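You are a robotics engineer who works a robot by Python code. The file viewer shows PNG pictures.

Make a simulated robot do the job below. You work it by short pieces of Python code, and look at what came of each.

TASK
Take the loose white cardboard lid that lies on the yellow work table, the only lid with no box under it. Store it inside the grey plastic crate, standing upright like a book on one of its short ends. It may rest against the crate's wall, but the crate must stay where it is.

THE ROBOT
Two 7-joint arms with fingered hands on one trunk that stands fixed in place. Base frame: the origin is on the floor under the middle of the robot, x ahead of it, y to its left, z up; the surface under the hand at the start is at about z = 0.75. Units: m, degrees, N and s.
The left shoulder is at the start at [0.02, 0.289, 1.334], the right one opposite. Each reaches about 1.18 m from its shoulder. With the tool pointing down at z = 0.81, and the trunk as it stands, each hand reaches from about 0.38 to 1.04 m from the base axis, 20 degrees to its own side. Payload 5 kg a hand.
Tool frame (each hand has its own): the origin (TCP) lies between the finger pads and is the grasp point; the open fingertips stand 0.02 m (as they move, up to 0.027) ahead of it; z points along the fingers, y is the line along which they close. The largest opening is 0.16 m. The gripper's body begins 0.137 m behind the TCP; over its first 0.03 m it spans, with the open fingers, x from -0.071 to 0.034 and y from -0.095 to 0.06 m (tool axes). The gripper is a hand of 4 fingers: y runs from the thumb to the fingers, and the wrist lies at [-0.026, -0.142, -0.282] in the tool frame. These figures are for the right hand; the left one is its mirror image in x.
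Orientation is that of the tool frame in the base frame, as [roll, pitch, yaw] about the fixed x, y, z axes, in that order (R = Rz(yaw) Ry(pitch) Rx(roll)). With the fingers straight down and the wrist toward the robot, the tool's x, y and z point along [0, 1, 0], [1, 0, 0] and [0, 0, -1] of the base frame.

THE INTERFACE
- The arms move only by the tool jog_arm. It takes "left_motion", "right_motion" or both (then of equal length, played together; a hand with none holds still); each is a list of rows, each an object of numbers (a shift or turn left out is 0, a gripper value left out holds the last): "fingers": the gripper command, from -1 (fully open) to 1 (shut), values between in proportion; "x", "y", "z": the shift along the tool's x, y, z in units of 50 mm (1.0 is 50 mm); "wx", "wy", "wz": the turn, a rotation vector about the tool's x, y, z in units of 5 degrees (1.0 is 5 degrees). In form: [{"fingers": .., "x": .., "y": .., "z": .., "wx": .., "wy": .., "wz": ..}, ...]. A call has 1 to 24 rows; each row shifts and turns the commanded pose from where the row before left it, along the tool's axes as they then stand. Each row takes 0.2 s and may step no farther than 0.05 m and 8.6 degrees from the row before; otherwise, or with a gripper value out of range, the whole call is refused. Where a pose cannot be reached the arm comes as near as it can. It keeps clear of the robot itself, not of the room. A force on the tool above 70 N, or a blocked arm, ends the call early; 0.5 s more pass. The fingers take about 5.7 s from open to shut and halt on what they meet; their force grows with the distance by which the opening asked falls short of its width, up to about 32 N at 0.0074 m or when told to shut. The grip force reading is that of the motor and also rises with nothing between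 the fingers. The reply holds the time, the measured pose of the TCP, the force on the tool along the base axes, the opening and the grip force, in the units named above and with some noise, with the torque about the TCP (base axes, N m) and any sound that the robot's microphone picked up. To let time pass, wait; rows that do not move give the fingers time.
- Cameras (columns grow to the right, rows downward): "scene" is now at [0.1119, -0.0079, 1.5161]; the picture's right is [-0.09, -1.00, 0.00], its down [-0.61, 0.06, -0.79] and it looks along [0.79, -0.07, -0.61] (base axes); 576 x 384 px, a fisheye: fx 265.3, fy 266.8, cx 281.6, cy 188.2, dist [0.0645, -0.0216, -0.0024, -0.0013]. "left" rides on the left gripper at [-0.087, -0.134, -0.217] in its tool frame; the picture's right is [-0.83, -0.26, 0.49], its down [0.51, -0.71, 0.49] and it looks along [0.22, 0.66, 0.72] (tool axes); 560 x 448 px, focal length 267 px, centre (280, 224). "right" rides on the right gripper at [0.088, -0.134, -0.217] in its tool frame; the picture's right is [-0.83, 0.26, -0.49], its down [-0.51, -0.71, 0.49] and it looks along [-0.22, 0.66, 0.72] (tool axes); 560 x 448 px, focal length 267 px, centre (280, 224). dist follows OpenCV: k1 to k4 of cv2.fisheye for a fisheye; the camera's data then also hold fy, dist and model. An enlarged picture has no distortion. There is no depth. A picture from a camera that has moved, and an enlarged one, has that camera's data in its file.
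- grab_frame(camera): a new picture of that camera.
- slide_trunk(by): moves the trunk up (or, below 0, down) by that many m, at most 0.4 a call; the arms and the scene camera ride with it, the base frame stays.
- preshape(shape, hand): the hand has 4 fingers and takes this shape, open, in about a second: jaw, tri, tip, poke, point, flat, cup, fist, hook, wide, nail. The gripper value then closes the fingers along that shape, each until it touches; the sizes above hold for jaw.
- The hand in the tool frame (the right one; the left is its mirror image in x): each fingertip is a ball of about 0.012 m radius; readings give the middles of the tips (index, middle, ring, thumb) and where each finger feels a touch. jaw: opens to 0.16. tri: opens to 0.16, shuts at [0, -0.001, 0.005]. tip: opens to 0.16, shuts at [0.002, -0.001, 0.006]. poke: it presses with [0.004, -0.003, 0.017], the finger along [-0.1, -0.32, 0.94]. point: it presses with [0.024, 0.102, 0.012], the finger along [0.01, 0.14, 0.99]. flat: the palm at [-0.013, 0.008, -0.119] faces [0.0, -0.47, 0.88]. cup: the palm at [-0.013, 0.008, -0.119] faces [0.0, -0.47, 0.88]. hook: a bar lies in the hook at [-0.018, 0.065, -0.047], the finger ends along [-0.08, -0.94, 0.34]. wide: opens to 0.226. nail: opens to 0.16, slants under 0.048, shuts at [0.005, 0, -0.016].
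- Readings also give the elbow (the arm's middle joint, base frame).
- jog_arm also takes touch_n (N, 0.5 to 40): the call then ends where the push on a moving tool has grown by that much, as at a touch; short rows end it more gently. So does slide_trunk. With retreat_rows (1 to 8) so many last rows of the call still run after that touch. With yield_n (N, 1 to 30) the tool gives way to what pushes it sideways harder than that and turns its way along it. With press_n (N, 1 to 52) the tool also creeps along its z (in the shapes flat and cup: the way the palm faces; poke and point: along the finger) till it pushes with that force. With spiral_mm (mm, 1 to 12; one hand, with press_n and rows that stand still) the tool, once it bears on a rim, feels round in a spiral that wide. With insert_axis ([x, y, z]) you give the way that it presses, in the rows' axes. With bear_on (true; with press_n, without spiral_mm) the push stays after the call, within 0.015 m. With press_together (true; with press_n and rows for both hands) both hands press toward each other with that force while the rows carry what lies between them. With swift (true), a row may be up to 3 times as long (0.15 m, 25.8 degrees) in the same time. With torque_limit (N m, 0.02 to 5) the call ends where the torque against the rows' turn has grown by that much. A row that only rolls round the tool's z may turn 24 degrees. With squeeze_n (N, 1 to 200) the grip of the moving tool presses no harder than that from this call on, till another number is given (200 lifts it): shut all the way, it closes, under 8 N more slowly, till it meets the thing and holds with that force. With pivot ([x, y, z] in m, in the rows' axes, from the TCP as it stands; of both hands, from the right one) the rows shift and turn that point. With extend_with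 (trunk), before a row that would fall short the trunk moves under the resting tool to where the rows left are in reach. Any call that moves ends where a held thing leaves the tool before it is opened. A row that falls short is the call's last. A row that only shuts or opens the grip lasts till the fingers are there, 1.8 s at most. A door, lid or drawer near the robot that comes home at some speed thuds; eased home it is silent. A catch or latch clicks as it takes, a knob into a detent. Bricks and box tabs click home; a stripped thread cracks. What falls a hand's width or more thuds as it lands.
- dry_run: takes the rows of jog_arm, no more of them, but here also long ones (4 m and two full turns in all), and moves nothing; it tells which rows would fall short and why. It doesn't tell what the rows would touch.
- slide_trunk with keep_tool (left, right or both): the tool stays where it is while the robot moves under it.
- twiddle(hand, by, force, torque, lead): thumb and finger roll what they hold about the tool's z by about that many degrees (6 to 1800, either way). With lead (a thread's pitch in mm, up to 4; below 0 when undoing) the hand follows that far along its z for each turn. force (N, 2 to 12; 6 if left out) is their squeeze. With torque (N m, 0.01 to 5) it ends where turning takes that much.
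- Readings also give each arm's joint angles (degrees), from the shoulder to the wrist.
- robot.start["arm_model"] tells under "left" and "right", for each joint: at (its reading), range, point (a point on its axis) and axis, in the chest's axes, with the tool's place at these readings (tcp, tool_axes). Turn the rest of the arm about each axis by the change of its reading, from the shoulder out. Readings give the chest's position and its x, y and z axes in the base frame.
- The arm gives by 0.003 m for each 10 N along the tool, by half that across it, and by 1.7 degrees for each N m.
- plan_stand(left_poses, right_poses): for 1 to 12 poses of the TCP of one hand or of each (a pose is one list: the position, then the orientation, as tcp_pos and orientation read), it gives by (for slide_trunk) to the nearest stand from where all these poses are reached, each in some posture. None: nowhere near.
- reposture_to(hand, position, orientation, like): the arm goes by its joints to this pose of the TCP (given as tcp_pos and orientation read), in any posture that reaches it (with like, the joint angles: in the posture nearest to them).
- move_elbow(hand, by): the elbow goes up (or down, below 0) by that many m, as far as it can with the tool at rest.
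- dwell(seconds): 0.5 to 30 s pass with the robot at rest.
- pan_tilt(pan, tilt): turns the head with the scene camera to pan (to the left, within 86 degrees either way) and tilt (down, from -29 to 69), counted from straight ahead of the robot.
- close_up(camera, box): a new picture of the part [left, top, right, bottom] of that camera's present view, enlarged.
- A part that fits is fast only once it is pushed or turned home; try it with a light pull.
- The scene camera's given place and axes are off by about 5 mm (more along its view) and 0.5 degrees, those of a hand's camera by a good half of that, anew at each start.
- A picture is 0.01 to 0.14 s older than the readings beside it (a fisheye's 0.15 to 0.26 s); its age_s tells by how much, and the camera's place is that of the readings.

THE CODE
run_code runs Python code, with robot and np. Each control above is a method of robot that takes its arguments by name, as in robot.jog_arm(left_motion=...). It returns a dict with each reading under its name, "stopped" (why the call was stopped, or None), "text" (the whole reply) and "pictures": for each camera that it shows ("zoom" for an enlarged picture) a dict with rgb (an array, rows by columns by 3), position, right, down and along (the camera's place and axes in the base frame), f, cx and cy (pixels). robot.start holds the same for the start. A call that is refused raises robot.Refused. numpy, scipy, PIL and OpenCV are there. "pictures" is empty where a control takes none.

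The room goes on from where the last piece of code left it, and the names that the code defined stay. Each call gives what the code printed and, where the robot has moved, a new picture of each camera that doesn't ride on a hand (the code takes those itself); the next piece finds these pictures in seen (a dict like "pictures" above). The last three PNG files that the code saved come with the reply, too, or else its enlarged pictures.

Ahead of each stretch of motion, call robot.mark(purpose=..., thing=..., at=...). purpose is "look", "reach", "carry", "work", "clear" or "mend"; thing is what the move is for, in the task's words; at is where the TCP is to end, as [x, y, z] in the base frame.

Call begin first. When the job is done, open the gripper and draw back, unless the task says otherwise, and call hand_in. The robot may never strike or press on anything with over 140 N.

Request:
begin()

```text
The code runs in /workdir/runs/start0.
time: 0.0
left_tcp_pos: [0.66, 0.3121, 1.0391]
left_orientation: [-179.9, 0.0, 90.1]
left_wrist_force: [-0.2, -0.4, -0.3]
left_ft_torque: [0.04, 0.0, -0.03]
left_width: 0.1597
left_gripper_force: 0.1
left_shape: jaw
left_fingertips: [[-0.0113, 0.0906, 0.0049], [0.018, 0.0923, 0.0063], [0.0475, 0.0931, 0.0003], [0.0006, -0.0928, 0.0033]]
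left_joint angles: [146.1, 6.0, -3.0, 120.1, -4.5, 11.6, -2.2]
left_elbow: [0.2979, 0.3368, 1.6846]
right_tcp_pos: [0.807, -0.271, 0.9532]
right_orientation: [-179.9, 0.0, 90.0]
right_wrist_force: [-0.4, -0.1, 0.7]
right_ft_torque: [-0.01, 0.01, 0.0]
right_width: 0.1596
right_gripper_force: 0.2
right_shape: jaw
right_fingertips: [[0.0118, 0.0902, 0.0051], [-0.0188, 0.0919, 0.0066], [-0.0487, 0.093, -0.0002], [-0.0009, -0.0931, 0.0034]]
right_joint angles: [126.0, 1.0, -0.1, 93.1, -2.1, 4.5, 1.1]
right_elbow: [0.3981, -0.2942, 1.5668]
trunk travel left (down, up): [-0.336, 0.354]
chest position: [0.0108, -0.0002, 1.3334]
chest axes: [[1.0, -0.0002, -0.0083], [0.0002, 1.0, -0.0003], [0.0083, 0.0003, 1.0]]
head pan, tilt: [-5.4, 37.0]
at 0 s; pictures: scene
```

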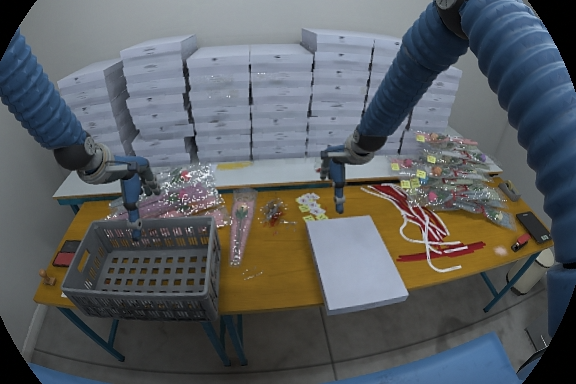

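```python
from PIL import Image
import json
print(robot.start.keys())
print(robot.start['arm_model'])
p=robot.start['pictures']['scene']
print({k:v for k,v in p.items() if k!='rgb'})
z1=robot.close_up(camera='scene',box=[270,180,450,330])
z2=robot.close_up(camera='scene',box=[40,190,250,340])
print(z1['text']);print(z2['text'])
for z in (z1,z2):
    print({k:v for k,v in z['pictures']['zoom'].items() if k!='rgb'}, z['pictures']['zoom']['rgb'].shape)
```

```text
dict_keys(['stopped', 'text', 'time', 'left_tcp_pos', 'left_orientation', 'left_wrist_force', 'left_ft_torque', 'left_width', 'left_gripper_force', 'left_shape', 'left_fingertips', 'left_joint angles', 'left_elbow', 'right_tcp_pos', 'right_orientation', 'right_wrist_force', 'right_ft_torque', 'right_width', 'right_gripper_force', 'right_shape', 'right_fingertips', 'right_joint angles', 'right_elbow', 'trunk travel left (down, up)', 'chest position', 'chest axes', 'head pan, tilt', 'pictures', 'arm_model'])
{'left': {'at': [146.08, 5.99, -2.97, 120.15, -4.53, 11.61, -2.19], 'range': [[-66.0, 170.0], [-23.0, 147.0], [-147.0, 147.0], [2.0, 144.0], [-164.0, 164.0], [-115.0, 115.0], [-172.0, 172.0]], 'point': [[0.0089, 0.2078, 0.0011], [0.0089, 0.2886, 0.0011], [0.0825, 0.3026, 0.1125], [0.2828, 0.337, 0.353], [0.3722, 0.34, 0.2498], [0.4965, 0.3379, -0.0019], [0.5302, 0.3379, -0.0453]], 'axis': [[0.0, -1.0, -0.0003], [-0.8344, -0.0002, 0.5511], [-0.5481, -0.1042, -0.8299], [-0.1008, 0.9932, -0.0581], [-0.4427, 0.0075, 0.8966], [0.03, -0.9993, 0.0232], [-0.614, -0.0001, 0.7893]], 'slides': [False, False, False, False, False, False, False], 'tcp': [0.6432, 0.3116, -0.2816], 'tool_axes': [[0.0001, 1.0, 0.0002], [0.9999, -0.0001, 0.0154], [0.0154, 0.0002, -0.9999]]}, 'right': {'at': [126.01, 0.98, -0.14, 93.08, -2.08, 4.49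, 1.1], 'range': [[-66.0, 170.0], [-23.0, 147.0], [-147.0, 147.0], [2.0, 144.0], [-164.0, 164.0], [-115.0, 115.0], [-172.0, 172.0]], 'point': [[0.0089, -0.2087, 0.001], [0.0089, -0.2895, 0.0009], [0.1168, -0.2918, 0.0807], [0.3891, -0.2973, 0.2389], [0.4907, -0.2981, 0.1477], [0.6452, -0.2985, -0.0867], [0.679, -0.2985, -0.1301]], 'axis': [[0.0, -1.0, -0.0003], [0.5946, 0.0003, -0.8041], [0.8039, -0.0173, 0.5945], [0.0153, 0.9998, 0.0085], [0.5504, -0.0013, -0.8349], [0.015, -0.9998, 0.0115], [0.6141, 0.0001, -0.7892]], 'slides': [False, False, False, False, False, False, False], 'tcp': [0.792, -0.272, -0.3664], 'tool_axes': [[0.0001, 1.0, 0.0003], [0.9999, -0.0001, 0.0155], [0.0155, 0.0003, -0.9999]]}}
{'position': array([ 0.1119, -0.0079,  1.5161]), 'right': array([-0.0935, -0.9956,  0.0011]), 'down': array([-0.6058,  0.056 , -0.7936]), 'along': array([ 0.7901, -0.0748, -0.6084]), 'f': 265.3, 'cx': 281.6, 'cy': 188.2, 'fy': 266.8, 'dist': array([ 0.0645, -0.0216, -0.0024, -0.0013]), 'model': 'fisheye', 'age_s': 0.25}
2.58 times; it has an f, cx and cy of its own
1.67 times; it has an f, cx and cy of its own
{'position': array([ 0.1119, -0.0079,  1.5161]), 'right': array([-0.0935, -0.9956,  0.0011]), 'down': array([-0.6058,  0.056 , -0.7936]), 'along': array([ 0.7901, -0.0748, -0.6084]), 'f': 685.0, 'cx': 32.3, 'cy': 72.3, 'age_s': 0.25} (576, 576, 3)
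{'position': array([ 0.1119, -0.0079,  1.5161]), 'right': array([-0.0935, -0.9956,  0.0011]), 'down': array([-0.6058,  0.056 , -0.7936]), 'along': array([ 0.7901, -0.0748, -0.6084]), 'f': 442.5, 'cx': 628.7, 'cy': 89.9, 'age_s': 0.25} (576, 576, 3)
at 0 s; pictures: 002_zoom.png, 003_zoom.png
```

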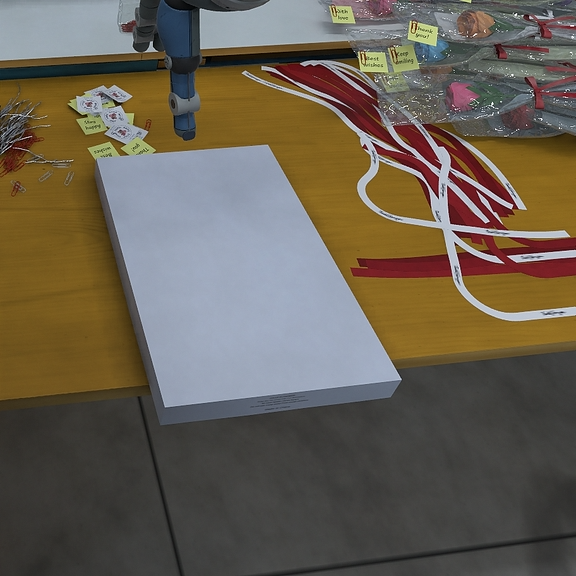

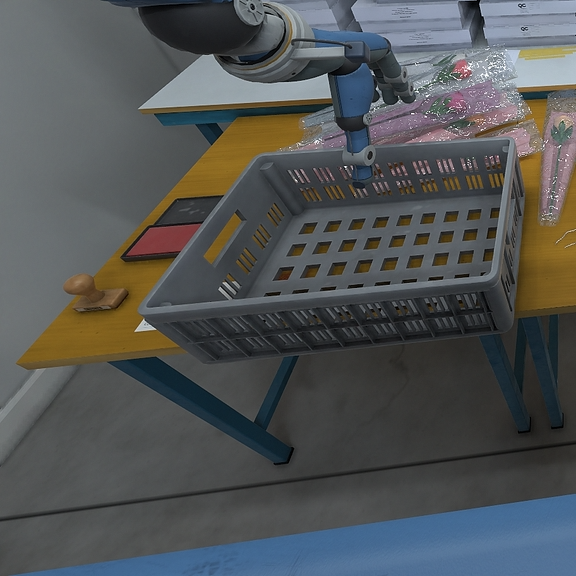

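```python
Z1=z1['pictures']['zoom'];Z2=z2['pictures']['zoom']
L0=robot.grab_frame(camera='left')['pictures']['left']
R0=robot.grab_frame(camera='right')['pictures']['right']
for n,q in (('L0',L0),('R0',R0)):
    print({k:v for k,v in q.items() if k!='rgb'})
    Image.fromarray(q['rgb']).resize((1120,896),Image.LANCZOS).save(n+'.png')
```

```text
{'position': array([0.5274, 0.225 , 1.2565]), 'right': array([-0.2594, -0.8351, -0.4851]), 'down': array([-0.7095,  0.5056, -0.491 ]), 'along': array([ 0.6553,  0.2169, -0.7236]), 'f': 266.6, 'cx': 280.0, 'cy': 224.0, 'age_s': 0.023}
{'position': array([ 0.6758, -0.1831,  1.1709]), 'right': array([ 0.2594, -0.8344,  0.4864]), 'down': array([-0.709 , -0.5064, -0.4907]), 'along': array([ 0.6558, -0.2176, -0.7229]), 'f': 266.6, 'cx': 280.0, 'cy': 224.0, 'age_s': 0.031}
at 0 s; pictures: L0.png, R0.png
```

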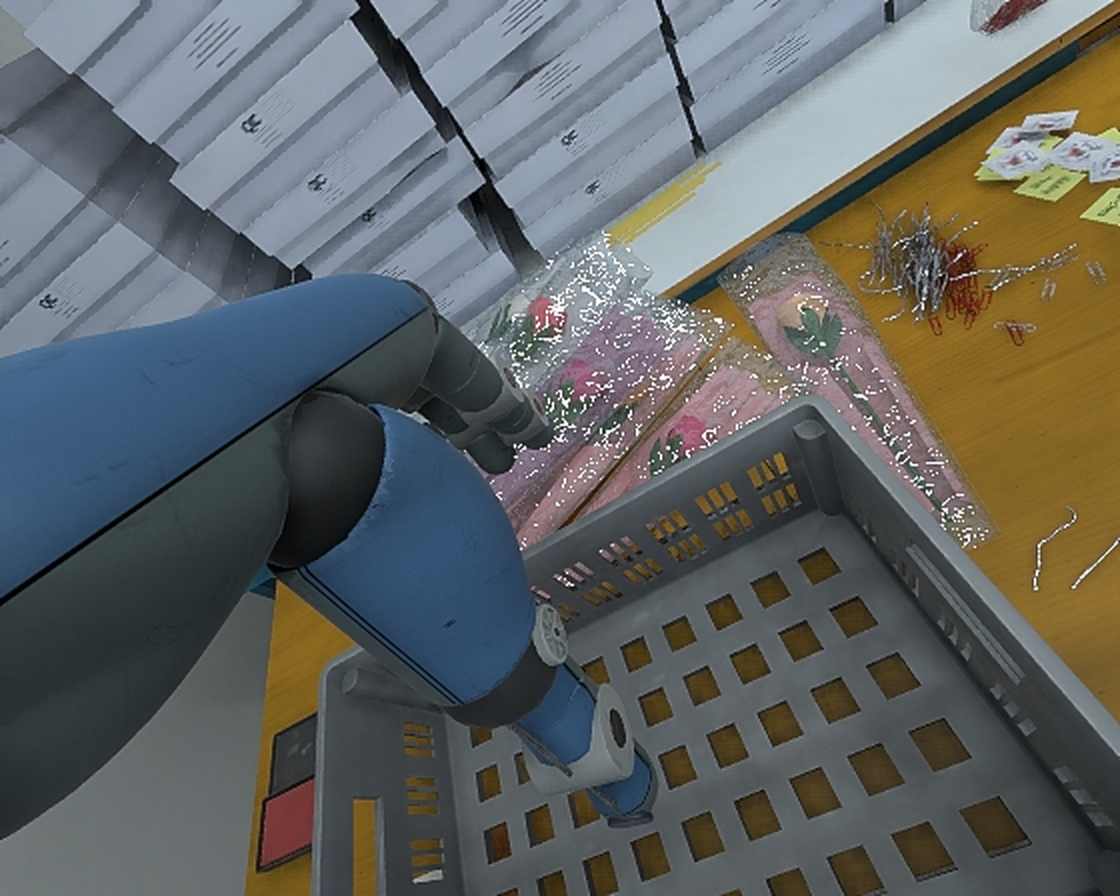

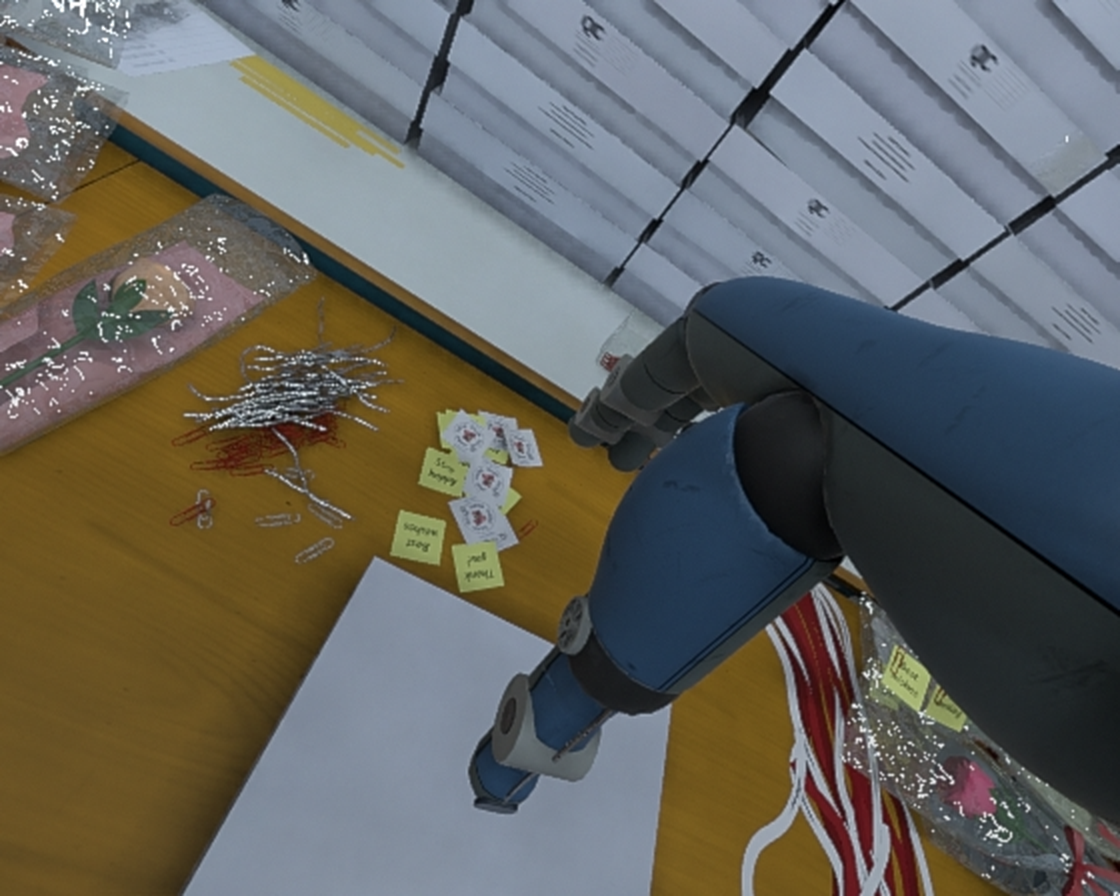

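```python
def ray(c,u,v):
    d=np.array(c['along'])+np.array(c['right'])*(u-c['cx'])/c['f']+np.array(c['down'])*(v-c['cy'])/c.get('fy',c['f'])
    return np.array(c['position']),d/np.linalg.norm(d)
def onz(c,u,v,z):
    o,d=ray(c,u,v); return o+d*(z-o[2])/d[2]
def tri(*rays):
    A=np.zeros((3,3));b=np.zeros(3)
    for o,d in rays:
        M=np.eye(3)-np.outer(d,d);A+=M;b+=M@o
    p=np.linalg.solve(A,b)
    return p,[np.linalg.norm((np.eye(3)-np.outer(d,d))@(p-o)) for o,d in rays]
def proj(c,p):
    q=np.array(p)-np.array(c['position'])
    z=q@np.array(c['along'])
    return np.array([c['cx']+c['f']*(q@np.array(c['right']))/z, c['cy']+c['f']*(q@np.array(c['down']))/z])
np.set_printoptions(precision=4,suppress=True)
print('lid far left top',tri(ray(Z1,97,158),ray(R0,376/2,557/2)))
for z in (0.78,0.79):
  print(z,[onz(Z1,u,v,z) for u,v in ((97,158),(283,145),(402,379),(165,407))])
print('table edge',[onz(Z1,u,v,0.75) for u,v in ((0,400),(148,385),(400,360),(575,341))])
print('crate far right', tri(ray(Z2,513,139),ray(L0,812/2,394/2)))
za=robot.close_up(camera='scene',box=[315,275,420,325])
Za=za['pictures']['zoom']
zb=robot.close_up(camera='scene',box=[295,195,385,245])
Zb=zb['pictures']['zoom']
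zc=robot.close_up(camera='scene',box=[150,205,240,330])
Zc=zc['pictures']['zoom']
```

```text
lid far left top (array([ 0.8487, -0.1871,  0.7728]), [np.float64(0.009994196805962453), np.float64(0.009994196805962384)])
0.78 [array([ 0.8458, -0.1763,  0.78  ]), array([ 0.8473, -0.4686,  0.78  ]), array([ 0.4699, -0.4566,  0.78  ]), array([ 0.4637, -0.1855,  0.78  ])]
0.79 [array([ 0.8358, -0.174 ,  0.79  ]), array([ 0.8373, -0.4623,  0.79  ]), array([ 0.465 , -0.4505,  0.79  ]), array([ 0.4589, -0.1831,  0.79  ])]
table edge [array([ 0.5032, -0.0087,  0.75  ]), array([ 0.5048, -0.1795,  0.75  ]), array([ 0.5071, -0.4847,  0.75  ]), array([ 0.5108, -0.7096,  0.75  ])]
crate far right (array([0.7328, 0.1483, 0.9426]), [np.float64(0.004565122367416407), np.float64(0.0045651223674163105)])
at 0 s; pictures: 006_zoom.png, 007_zoom.png, 008_zoom.png
```

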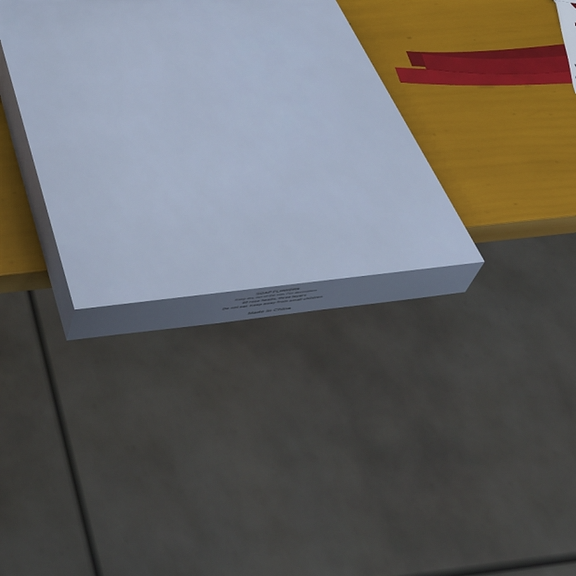

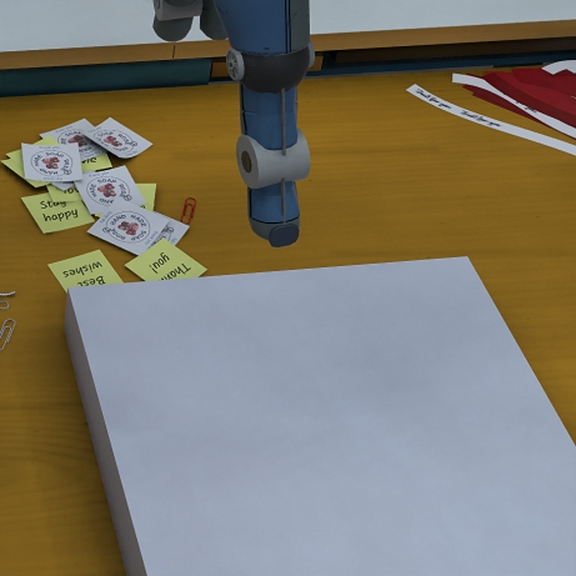

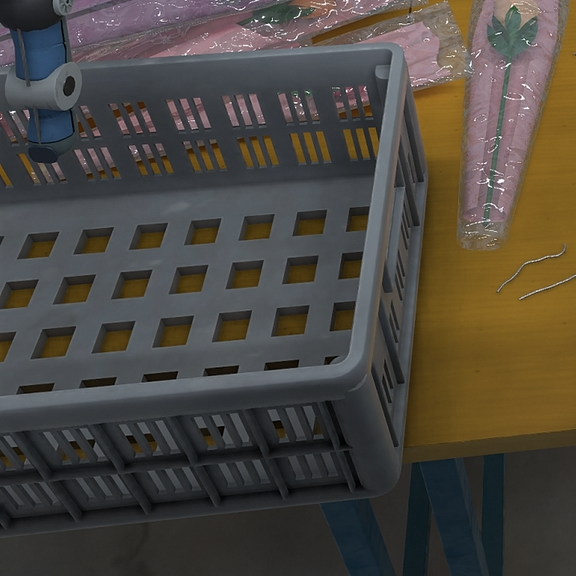

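```python
import cv2
def zoom(cam,box):
    return robot.close_up(camera=cam,box=box)['pictures']['zoom']
S1=zoom('scene',[225,175,345,295])
Rz=zoom('right',[60,130,300,330])
Lz=zoom('left',[380,30,560,210])
Lz2=zoom('left',[380,150,560,330])
def ortho(c,x0,x1,y0,y1,z,res=0.001):
    xs=np.arange(x1,x0,-res);ys=np.arange(y1,y0,-res)
    X,Y=np.meshgrid(xs,ys,indexing='ij')
    P=np.stack([X,Y,np.full_like(X,z)],-1)-np.array(c['position'])
    zz=P@np.array(c['along'])
    u=c['cx']+c['f']*(P@np.array(c['right']))/zz; v=c['cy']+c['f']*(P@np.array(c['down']))/zz
    return cv2.remap(c['rgb'],u.astype(np.float32),v.astype(np.float32),cv2.INTER_LINEAR)
ims=[ortho(c,0.55,1.1,-0.35,0.2,0.75) for c in (S1,Rz,Lz)]
Image.fromarray(np.hstack(ims)).save('o.png')
Image.fromarray(np.hstack([S1['rgb'],cv2.resize(Rz['rgb'],(576,576)),cv2.resize(Lz['rgb'],(576,576))])).save('o2.png')
print(S1['rgb'].shape,Rz['rgb'].shape,Lz['rgb'].shape)
```

```text
(576, 576, 3) (448, 560, 3) (448, 560, 3)
at 0 s; pictures: o.png, o2.png
```

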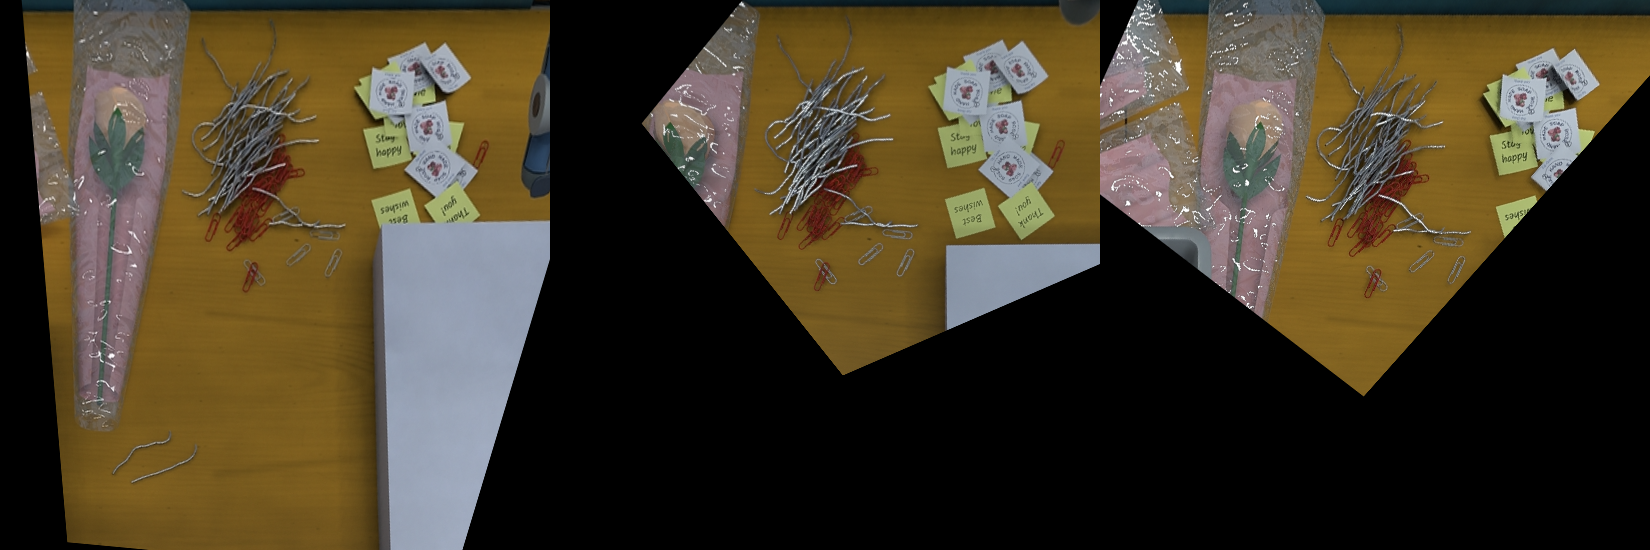

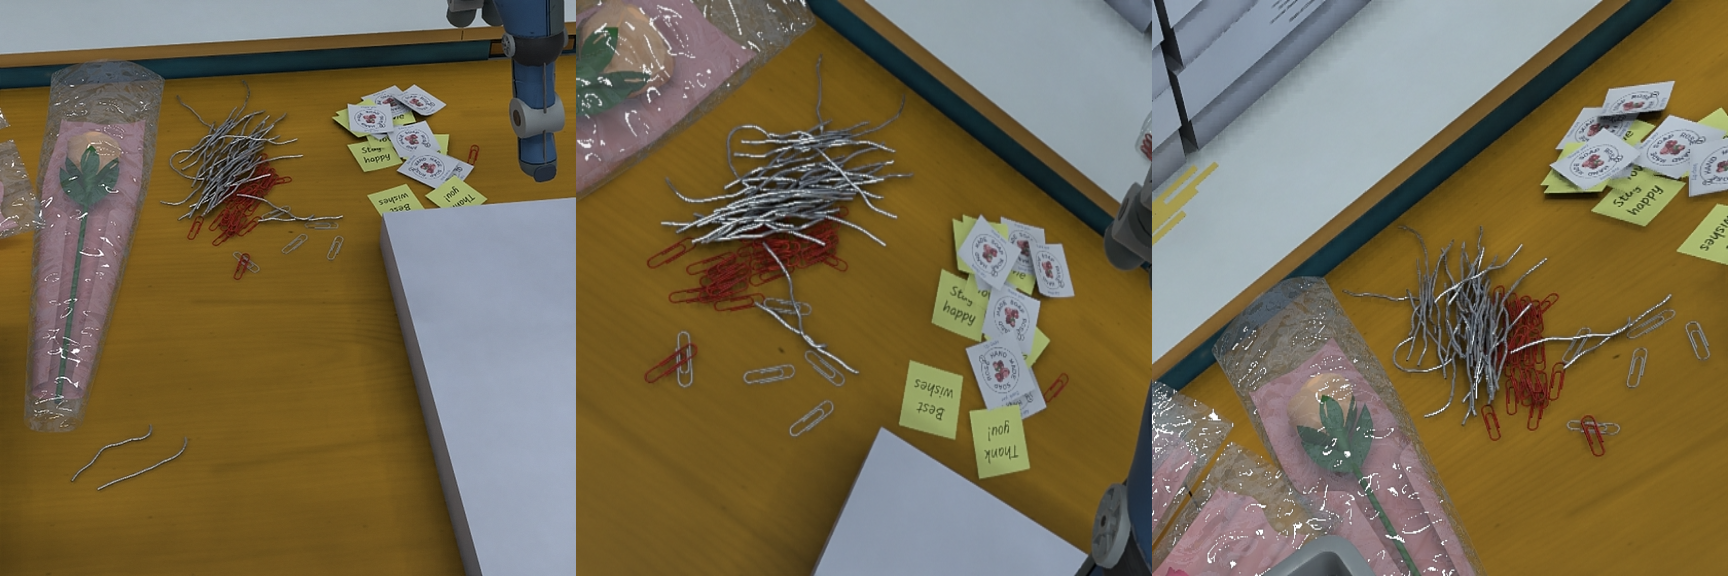

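```python
from scipy.spatial.transform import Rotation as Rot
from scipy.optimize import least_squares
sift=cv2.SIFT_create(contrastThreshold=0.02)
def feats(c,reg,z=0.75,res=0.0007):
    im=ortho(c,*reg,z,res);g=cv2.cvtColor(im,cv2.COLOR_RGB2GRAY)
    m=cv2.erode((im.sum(-1)>0).astype(np.uint8),np.ones((15,15),np.uint8))
    k,d=sift.detectAndCompute(g,m)
    P=np.array([[reg[1]-q.pt[1]*res,reg[3]-q.pt[0]*res,z] for q in k])
    return P,d
def match(a,b,reg):
    Pa,da=feats(a,reg);Pb,db=feats(b,reg)
    ms=cv2.BFMatcher().knnMatch(da,db,k=2)
    out=[]
    for m,n in ms:
        if m.distance<0.7*n.distance and np.linalg.norm(Pa[m.queryIdx]-Pb[m.trainIdx])<0.04:
            out.append((Pa[m.queryIdx],Pb[m.trainIdx]))
    out=np.array(out)
    d=out[:,1]-out[:,0];med=np.median(d,0)
    ok=np.linalg.norm(d-med,axis=1)<0.008
    print(len(out),ok.sum(),med)
    return [(proj(a,p),proj(b,q)) for p,q in out[ok]]
reg=(0.55,1.1,-0.35,0.2)
Rz2=zoom('right',[360,280,560,448])
S2=zoom('scene',[350,130,470,250])
M=[('s',S1,'r',Rz,match(S1,Rz,reg)),('s',S1,'l',Lz,match(S1,Lz,reg)),('r',Rz,'l',Lz,match(Rz,Lz,reg)),('s',S1,'l',Lz2,match(S1,Lz2,reg))]
try: M.append(('s',S2,'r',Rz2,match(S2,Rz2,(0.55,1.1,-0.9,-0.35))))
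except Exception as e: print(e)
St_r=zoom('scene',[310,165,370,225]);St_l=zoom('scene',[110,190,170,250])
def Rof(o): return Rot.from_euler('xyz',o,degrees=True).as_matrix()
s=robot.start
for h,c in (('right',St_r),('left',St_l)):
    tp=np.array(s[h+'_tcp_pos'])+Rof(s[h+'_orientation'])@np.array(s[h+'_fingertips'][3])
    print(h,tp,proj(c,tp),c['f']*0.012/((tp-c['position'])@c['along']))
Image.fromarray(np.hstack([St_l['rgb'],St_r['rgb']])).save('o.png')
```

```text
122 106 [ 0.0007 -0.0247  0.    ]
74 65 [-0.0063 -0.0274  0.    ]
64 56 [-0.0074 -0.0021  0.    ]
11 11 [-0.0056 -0.0226  0.    ]
51 48 [-0.0032 -0.0314  0.    ]
right [ 0.7139 -0.2719  0.95  ] [328.6988 409.3306] 30.703690003053225
left [0.5672 0.3125 1.036 ] [321.2863 398.9662] 36.12377446453357
at 0 s; pictures: o.png
```

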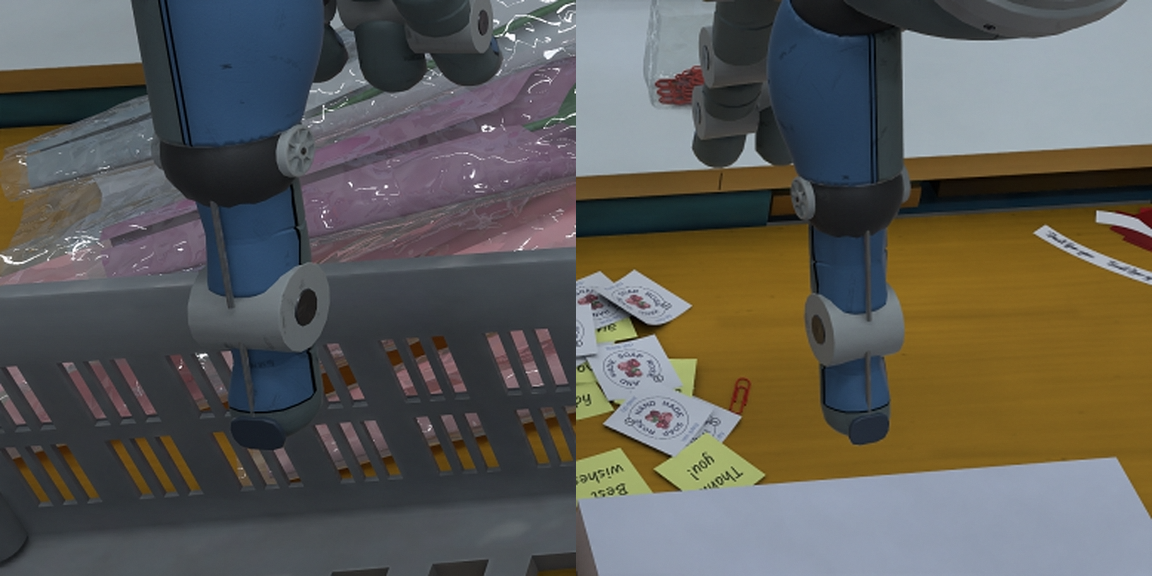

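```python
def corr(c,x):
    # x: rot (deg, camera axes), shift (m, camera axes)
    A=np.stack([c['right'],c['down'],c['along']],1)
    A2=A@Rot.from_rotvec(np.radians(x[:3])).as_matrix()
    d=dict(c);d['right'],d['down'],d['along']=A2.T;d['position']=np.array(c['position'])+A@x[3:6]
    return d
idx={'s':0,'r':6,'l':12}
tps={h:np.array(s[h+'_tcp_pos'])+Rof(s[h+'_orientation'])@np.array(s[h+'_fingertips'][3]) for h in('left','right')}
def res(x):
    r=[]
    for a,ca,b,cb,ms in M:
        A=corr(ca,x[idx[a]:idx[a]+6]);B=corr(cb,x[idx[b]:idx[b]+6])
        for p,q in ms:
            o1,d1=ray(A,*p);o2,d2=ray(B,*q);n=np.cross(d1,d2);n/=np.linalg.norm(n)
            r.append((o1-o2)@n/0.001)
    for h,c,uv in (('left',St_l,(276,405)),('right',St_r,(279,410))):
        r+=list((proj(corr(c,x[:6]),tps[h])-uv)/6)
    # flat things share a height
    for a,ca,b,cb,ms in M[:3]:
        A=corr(ca,x[idx[a]:idx[a]+6]);B=corr(cb,x[idx[b]:idx[b]+6])
        zs=np.array([tri(ray(A,*p),ray(B,*q))[0][2] for p,q in ms])
        r.append((np.percentile(zs,15)-x[18])/0.001)
    for k,sr,sp in (('s',0.6,0.006),('r',0.3,0.003),('l',0.3,0.003)):
        r+=list(x[idx[k]:idx[k]+3]/sr)+list(x[idx[k]+3:idx[k]+6]/sp)
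    r.append((x[18]-0.75)/0.01)
    return np.array(r)
x0=np.zeros(19);x0[18]=0.75
sol=least_squares(res,x0,loss='soft_l1',f_scale=2,x_scale=[.5]*3+[.005]*3+[.5]*3+[.005]*3+[.5]*3+[.005]*3+[.005],max_nfev=30)
X=sol.x;print(X[:6],X[6:12],X[12:18],X[18]);print(res(X)[-26:],np.std(res(X)[:-26]))
cs=lambda c:corr(c,X[:6]);cr=lambda c:corr(c,X[6:12]);cl=lambda c:corr(c,X[12:18])
print('lid far left top',tri(ray(cs(Zb),68,288),ray(cr(R0),376/2,557/2)))
print('crate far right', tri(ray(cs(Z2),513,139),ray(cl(L0),812/2,394/2)))
for z in (0.79,0.795,0.80):
  print(z,onz(cs(Zb),68,288,z),onz(cs(Zb),467,256,z),onz(cs(Za),484,262,z),onz(cs(Za),74,309,z))
print('bottom',onz(cs(Za),466,292,0.75),onz(cs(Za),67,340,0.75))
print('table edge',[onz(cs(Z1),u,v,0.75) for u,v in ((0,400),(148,385),(400,360),(575,341))])
```

```text
[ 0.2385  1.0757  0.1633  0.0015  0.0025 -0.0038] [-0.0596 -0.1856 -0.0341 -0.0006  0.0003 -0.0022] [-0.035  -0.1358 -0.1771  0.0005 -0.0026  0.0022] 0.7532368125738844
[-0.0647 -0.0376  0.2688 -0.1571 -0.3224 -0.0249  0.3818  0.3974  1.7928
  0.2721  0.2536  0.4116 -0.6276 -0.1985 -0.6188 -0.1137 -0.1873  0.1005
 -0.7249 -0.1167 -0.4526 -0.5904  0.1822 -0.8752  0.7469  0.3237] 0.5235999140464619
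lid far left top (array([ 0.8358, -0.1941,  0.7888]), [np.float64(0.00017690522498562972), np.float64(0.0001769052249857039)])
crate far right (array([0.7573, 0.1393, 0.9168]), [np.float64(0.001256165564883874), np.float64(0.0012561655648839867)])
0.79 [ 0.8348 -0.1936  0.79  ] [ 0.838  -0.4638  0.79  ] [ 0.4573 -0.4666  0.79  ] [ 0.4553 -0.1971  0.79  ]
0.795 [ 0.8297 -0.1924  0.795 ] [ 0.833  -0.4607  0.795 ] [ 0.4549 -0.4635  0.795 ] [ 0.4529 -0.1958  0.795 ]
0.8 [ 0.8247 -0.1911  0.8   ] [ 0.828  -0.4575  0.8   ] [ 0.4525 -0.4603  0.8   ] [ 0.4505 -0.1945  0.8   ]
bottom [ 0.4583 -0.4688  0.75  ] [ 0.4555 -0.1977  0.75  ]
table edge [array([ 0.5019, -0.0237,  0.75  ]), array([ 0.5015, -0.1952,  0.75  ]), array([ 0.5001, -0.5036,  0.75  ]), array([ 0.5012, -0.7324,  0.75  ])]
at 0 s; pictures: none, as the robot has not moved
```

```python
Ca=zoom('scene',[50,205,150,330])
Cl=zoom('left',[300,170,560,448])
Cl2=zoom('left',[110,290,330,448])
for z in (0.91,0.92):
    print(z,[onz(cs(Z2),u,v,z) for u,v in ((516,138),(259,153),(134,312),(503,287))])
```

```text
0.91 [array([0.7654, 0.1358, 0.91  ]), array([0.7719, 0.6124, 0.91  ]), array([0.4723, 0.6158, 0.91  ]), array([0.4562, 0.1263, 0.91  ])]
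0.92 [array([0.7545, 0.1334, 0.92  ]), array([0.7609, 0.6021, 0.92  ]), array([0.4662, 0.6055, 0.92  ]), array([0.4504, 0.124 , 0.92  ])]
at 0 s; pictures: 017_zoom.png, 018_zoom.png, 019_zoom.png
```

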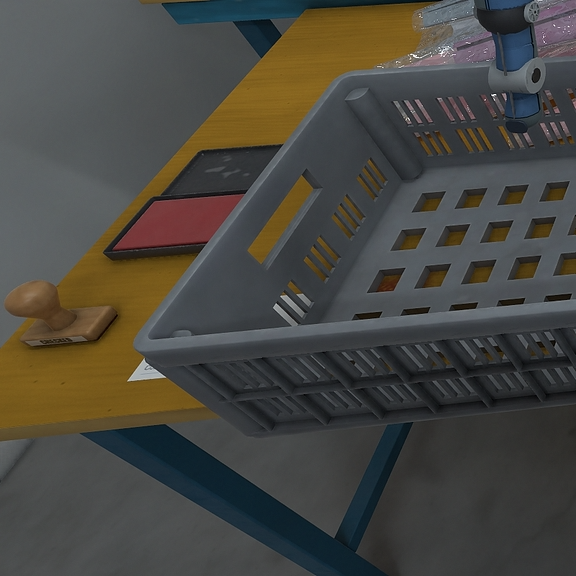

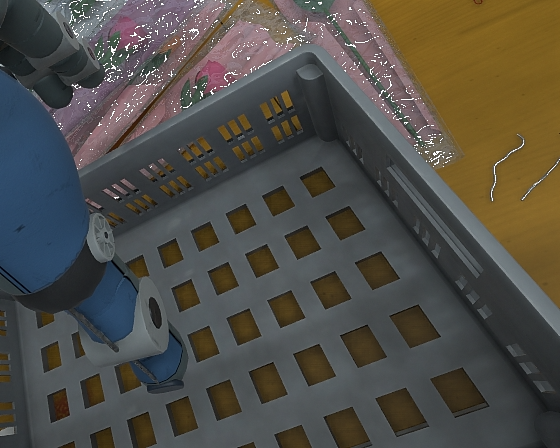

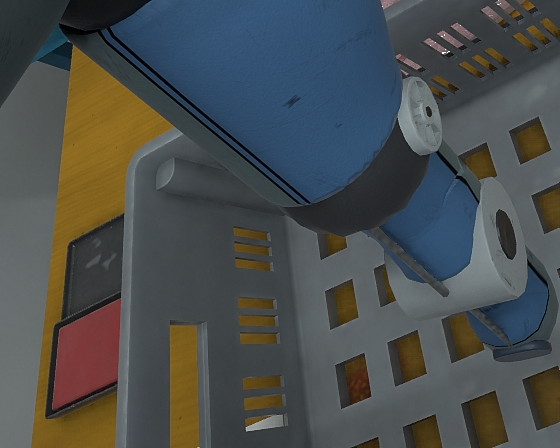

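```python
print('post FR top',tri(ray(cs(Zc),383,71),ray(cl(Cl),309,72)))
print('post FL top',tri(ray(cs(Ca),357,94),ray(cl(Cl2),165,174)))
print('handhole far top',tri(ray(cs(Ca),306,169),ray(cl(Cl2),169,320)))
print('floor hole(red) far-left',tri(ray(cs(Ca),381,270),ray(cl(Cl2),336,360)))
print('floor hole(red) far-right',tri(ray(cs(Ca),407,268),ray(cl(Cl2),368,346)))
def grid(im,x0,x1,y0,y1,res,step=0.05):
    im=im.copy()
    for x in np.arange(np.ceil(x0/step)*step,x1,step):
        r=int(round((x1-x)/res));cv2.line(im,(0,r),(12,r),(255,0,0),1);cv2.putText(im,'%.2f'%x,(14,r+4),0,0.4,(255,255,0),1)
        for y in np.arange(np.ceil(y0/step)*step,y1,step):
            c=int(round((y1-y)/res));cv2.circle(im,(c,r),1,(255,0,0),-1)
    for y in np.arange(np.ceil(y0/step)*step,y1,step):
        c=int(round((y1-y)/res));cv2.putText(im,'%.2f'%y,(c-14,12),0,0.4,(255,255,0),1)
    return im
reg=(0.40,0.82,0.08,0.68)
for nm,z in (('a',0.912),('b',0.76)):
    ims=[grid(ortho(c,*reg,z,0.0007),*reg,0.0007) for c in (cs(Z2),cl(L0))]
    Image.fromarray(np.hstack(ims)).save('o%s.png'%nm)
```

```text
post FR top (array([0.7404, 0.1535, 0.9071]), [np.float64(0.00027449818930553563), np.float64(0.00027449818930571203)])
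post FL top (array([0.7404, 0.5851, 0.9052]), [np.float64(9.935447389596644e-05), np.float64(9.935447389549783e-05)])
handhole far top (array([0.6552, 0.5961, 0.8906]), [np.float64(9.321249123446565e-05), np.float64(9.321249123438477e-05)])
floor hole(red) far-left (array([0.6231, 0.5684, 0.7593]), [np.float64(0.00029397432689167623), np.float64(0.0002939743268917456)])
floor hole(red) far-right (array([0.6234, 0.5419, 0.758 ]), [np.float64(0.0014486707688549584), np.float64(0.001448670768854768)])
at 0 s; pictures: oa.png, ob.png
```

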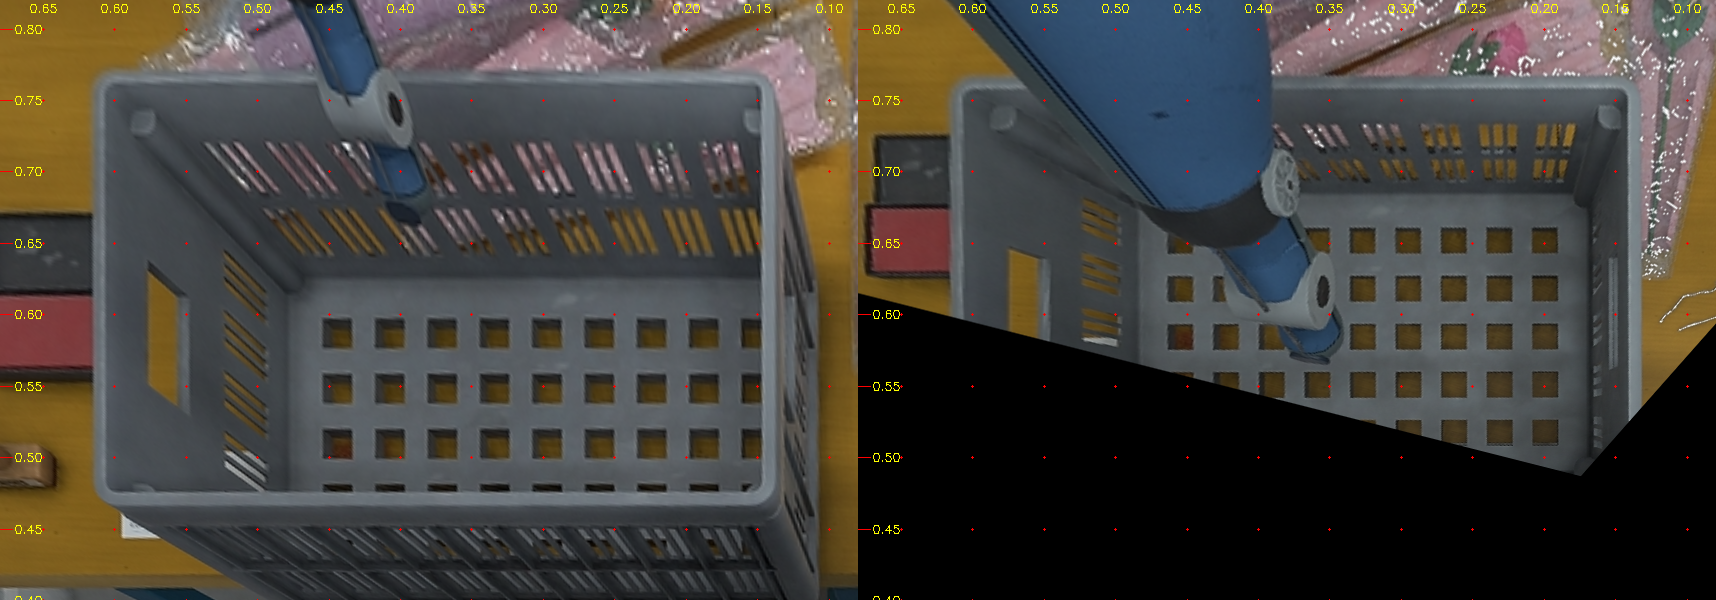

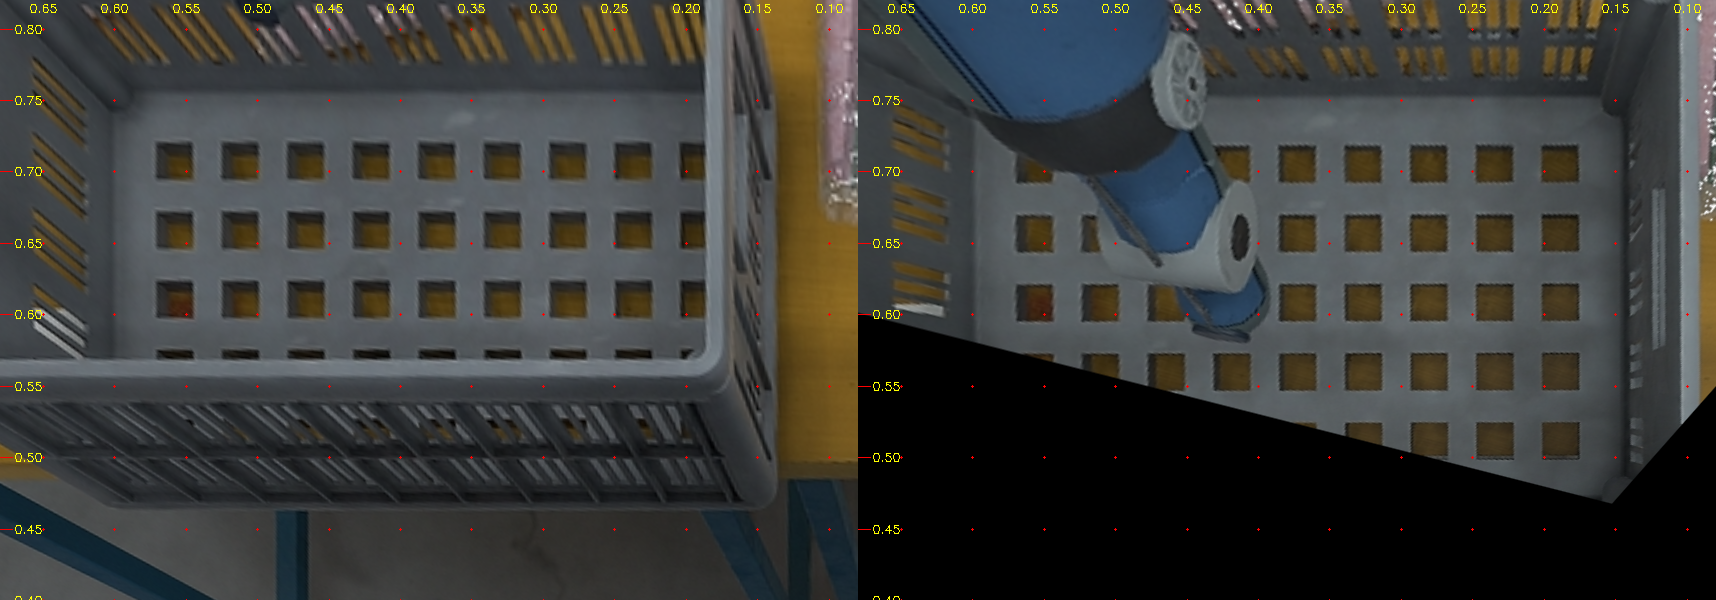

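```python
Hs=zoom('scene',[305,130,395,220])
Hl=zoom('scene',[85,140,185,245])
Hr=zoom('right',[215,120,455,420])
def Rtool(a,yaw=0,flip=False):
    a=np.radians(a)
    z=np.array([np.cos(a),0,np.sin(a)]);y=np.array([-np.sin(a),0,np.cos(a)])
    if flip:y=-y
    R=np.stack([np.cross(y,z),y,z],1)
    return Rot.from_euler('z',yaw,degrees=True).as_matrix()@R
def eul(R): return list(Rot.from_matrix(R).as_euler('xyz',degrees=True))
for flip in (False,True):
  for a in (-20,-10,0,15,30,45):
    r=robot.plan_stand(right_poses=[[0.475,-0.33,0.77]+eul(Rtool(a,0,flip))])
    print(flip,a,r['text'])
```

```text
False -20 by: 0.0
False -10 by: 0.0
False 0 by: -0.1
False 15 by: -0.2
False 30 by: -0.2
False 45 by: -0.3
True -20 by: 0.0
True -10 by: 0.0
True 0 by: 0.0
True 15 by: 0.0
True 30 by: 0.0
True 45 by: 0.0
at 0 s; pictures: scene, 020_zoom.png, 021_zoom.png, 022_zoom.png
```

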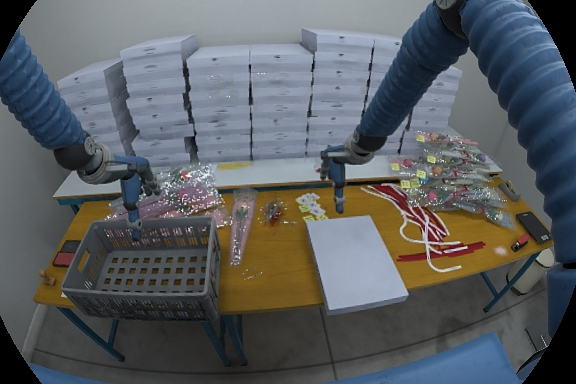

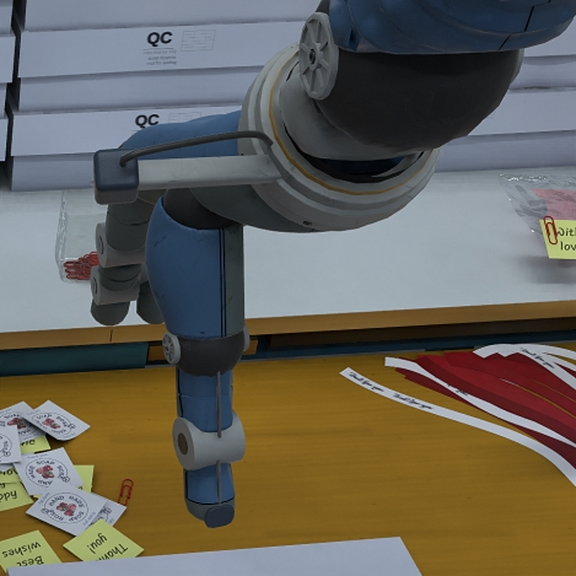

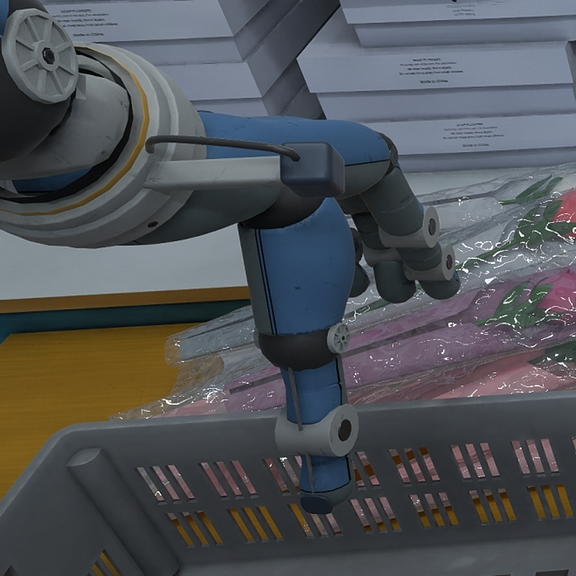

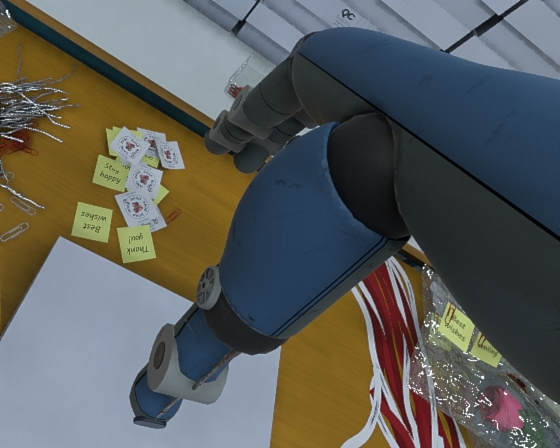

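```python
def to_tool(rayw,h,st=s):
    o,d=rayw;R=Rof(st[h+'_orientation']);o=R.T@(o-np.array(st[h+'_tcp_pos']));d=R.T@d
    if h=='left':o=o*[-1,1,1];d=d*[-1,1,1]
    return o,d
print('thumb IP cap',tri(to_tool(ray(cs(Hs),183,444),'right'),to_tool(ray(cs(Hl),344,431),'left'),to_tool(ray(cr(Hr),159,356),'right')))
print('thumb MP cap',tri(to_tool(ray(cs(Hs),170,349),'right'),to_tool(ray(cs(Hl),341,338),'left'),to_tool(ray(cr(Hr),205,287),'right')))
print('thumb base',tri(to_tool(ray(cs(Hs),200,195),'right'),to_tool(ray(cs(Hl),280,190),'left'),to_tool(ray(cr(Hr),385,175),'right')))
print('index DIP cap',tri(to_tool(ray(cs(Hs),94,283),'right'),to_tool(ray(cs(Hl),449,264),'left'),to_tool(ray(cr(Hr),216,122),'right')))
print('index PIP cap',tri(to_tool(ray(cs(Hs),100,243),'right'),to_tool(ray(cs(Hl),432,227),'left'),to_tool(ray(cr(Hr),238,100),'right')))
print('index MCP',tri(to_tool(ray(cs(Hl),378,156),'left'),to_tool(ray(cr(Hr),318,65),'right')))
am=s['arm_model']
def fk(h,q,chest_p=None,chest_ax=None):
    m=am[h]
    cp=np.array(s['chest position'] if chest_p is None else chest_p);CA=np.array(s['chest axes'] if chest_ax is None else chest_ax).T
    R=np.eye(3);t=np.zeros(3);pts=[]
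    for i in range(7):
        p=np.array(m['point'][i]);a=np.array(m['axis'][i]);a=a/np.linalg.norm(a)
        pts.append(cp+CA@(R@p+t))
        Ri=Rot.from_rotvec(a*np.radians(q[i]-m['at'][i])).as_matrix()
        t=t+R@(p-Ri@p);R=R@Ri
    return cp+CA@(R@np.array(m['tcp'])+t),CA@R@np.array(m['tool_axes']).T,np.array(pts)
print(fk('right',s['right_joint angles']))
def ik(h,p,R,q0,dz=0,w=1e-4):
    lo,hi=np.array(am[h]['range']).T
    cp=np.array(s['chest position'])+[0,0,dz]
    def f(q):
        pp,RR,_=fk(h,q,cp)
        return np.r_[pp-p,0.3*Rot.from_matrix(RR@R.T).as_rotvec(),w*0.1*(q-q0)]
    r=least_squares(f,np.clip(q0,lo+1.1,hi-1.1),bounds=(lo+1,hi-1))
    return r.x,np.linalg.norm(r.fun[:6]),fk(h,r.x,cp)[2]
```

```text
thumb IP cap (array([ 0.0162, -0.0829, -0.0298]), [np.float64(0.00018712843939226005), np.float64(0.000129084054131143), np.float64(0.00031083372954909214)])
thumb MP cap (array([ 0.0262, -0.067 , -0.082 ]), [np.float64(0.0006060142021598396), np.float64(0.0005134625672421344), np.float64(0.0004712680930352246)])
thumb base (array([ 0.016 , -0.0469, -0.1614]), [np.float64(0.0007191008734921116), np.float64(0.002576941744703412), np.float64(0.0027602676529702693)])
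index DIP cap (array([ 0.0255,  0.0823, -0.0218]), [np.float64(0.001003376317701888), np.float64(0.0014180206432582631), np.float64(0.000683765886538693)])
index PIP cap (array([ 0.0281,  0.0712, -0.059 ]), [np.float64(0.0004071611550142367), np.float64(0.0007154862584374916), np.float64(0.0005655039256431781)])
index MCP (array([-0.0026,  0.0991, -0.0969]), [np.float64(0.0006019674250160938), np.float64(0.0006019674250161452)])
(array([ 0.7995, -0.2721,  0.9603]), array([[-0.0001,  1.    ,  0.0069],
       [ 1.    ,  0.0001,  0.0006],
       [ 0.0006,  0.0069, -1.    ]]), array([[ 0.0197, -0.2089,  1.3344],
       [ 0.0196, -0.2897,  1.3343],
       [ 0.1282, -0.292 ,  1.4132],
       [ 0.4019, -0.2976,  1.5691],
       [ 0.5027, -0.2984,  1.477 ],
       [ 0.6551, -0.2987,  1.2412],
       [ 0.6885, -0.2987,  1.1975]]))
at 0 s; pictures: none, as the robot has not moved
```

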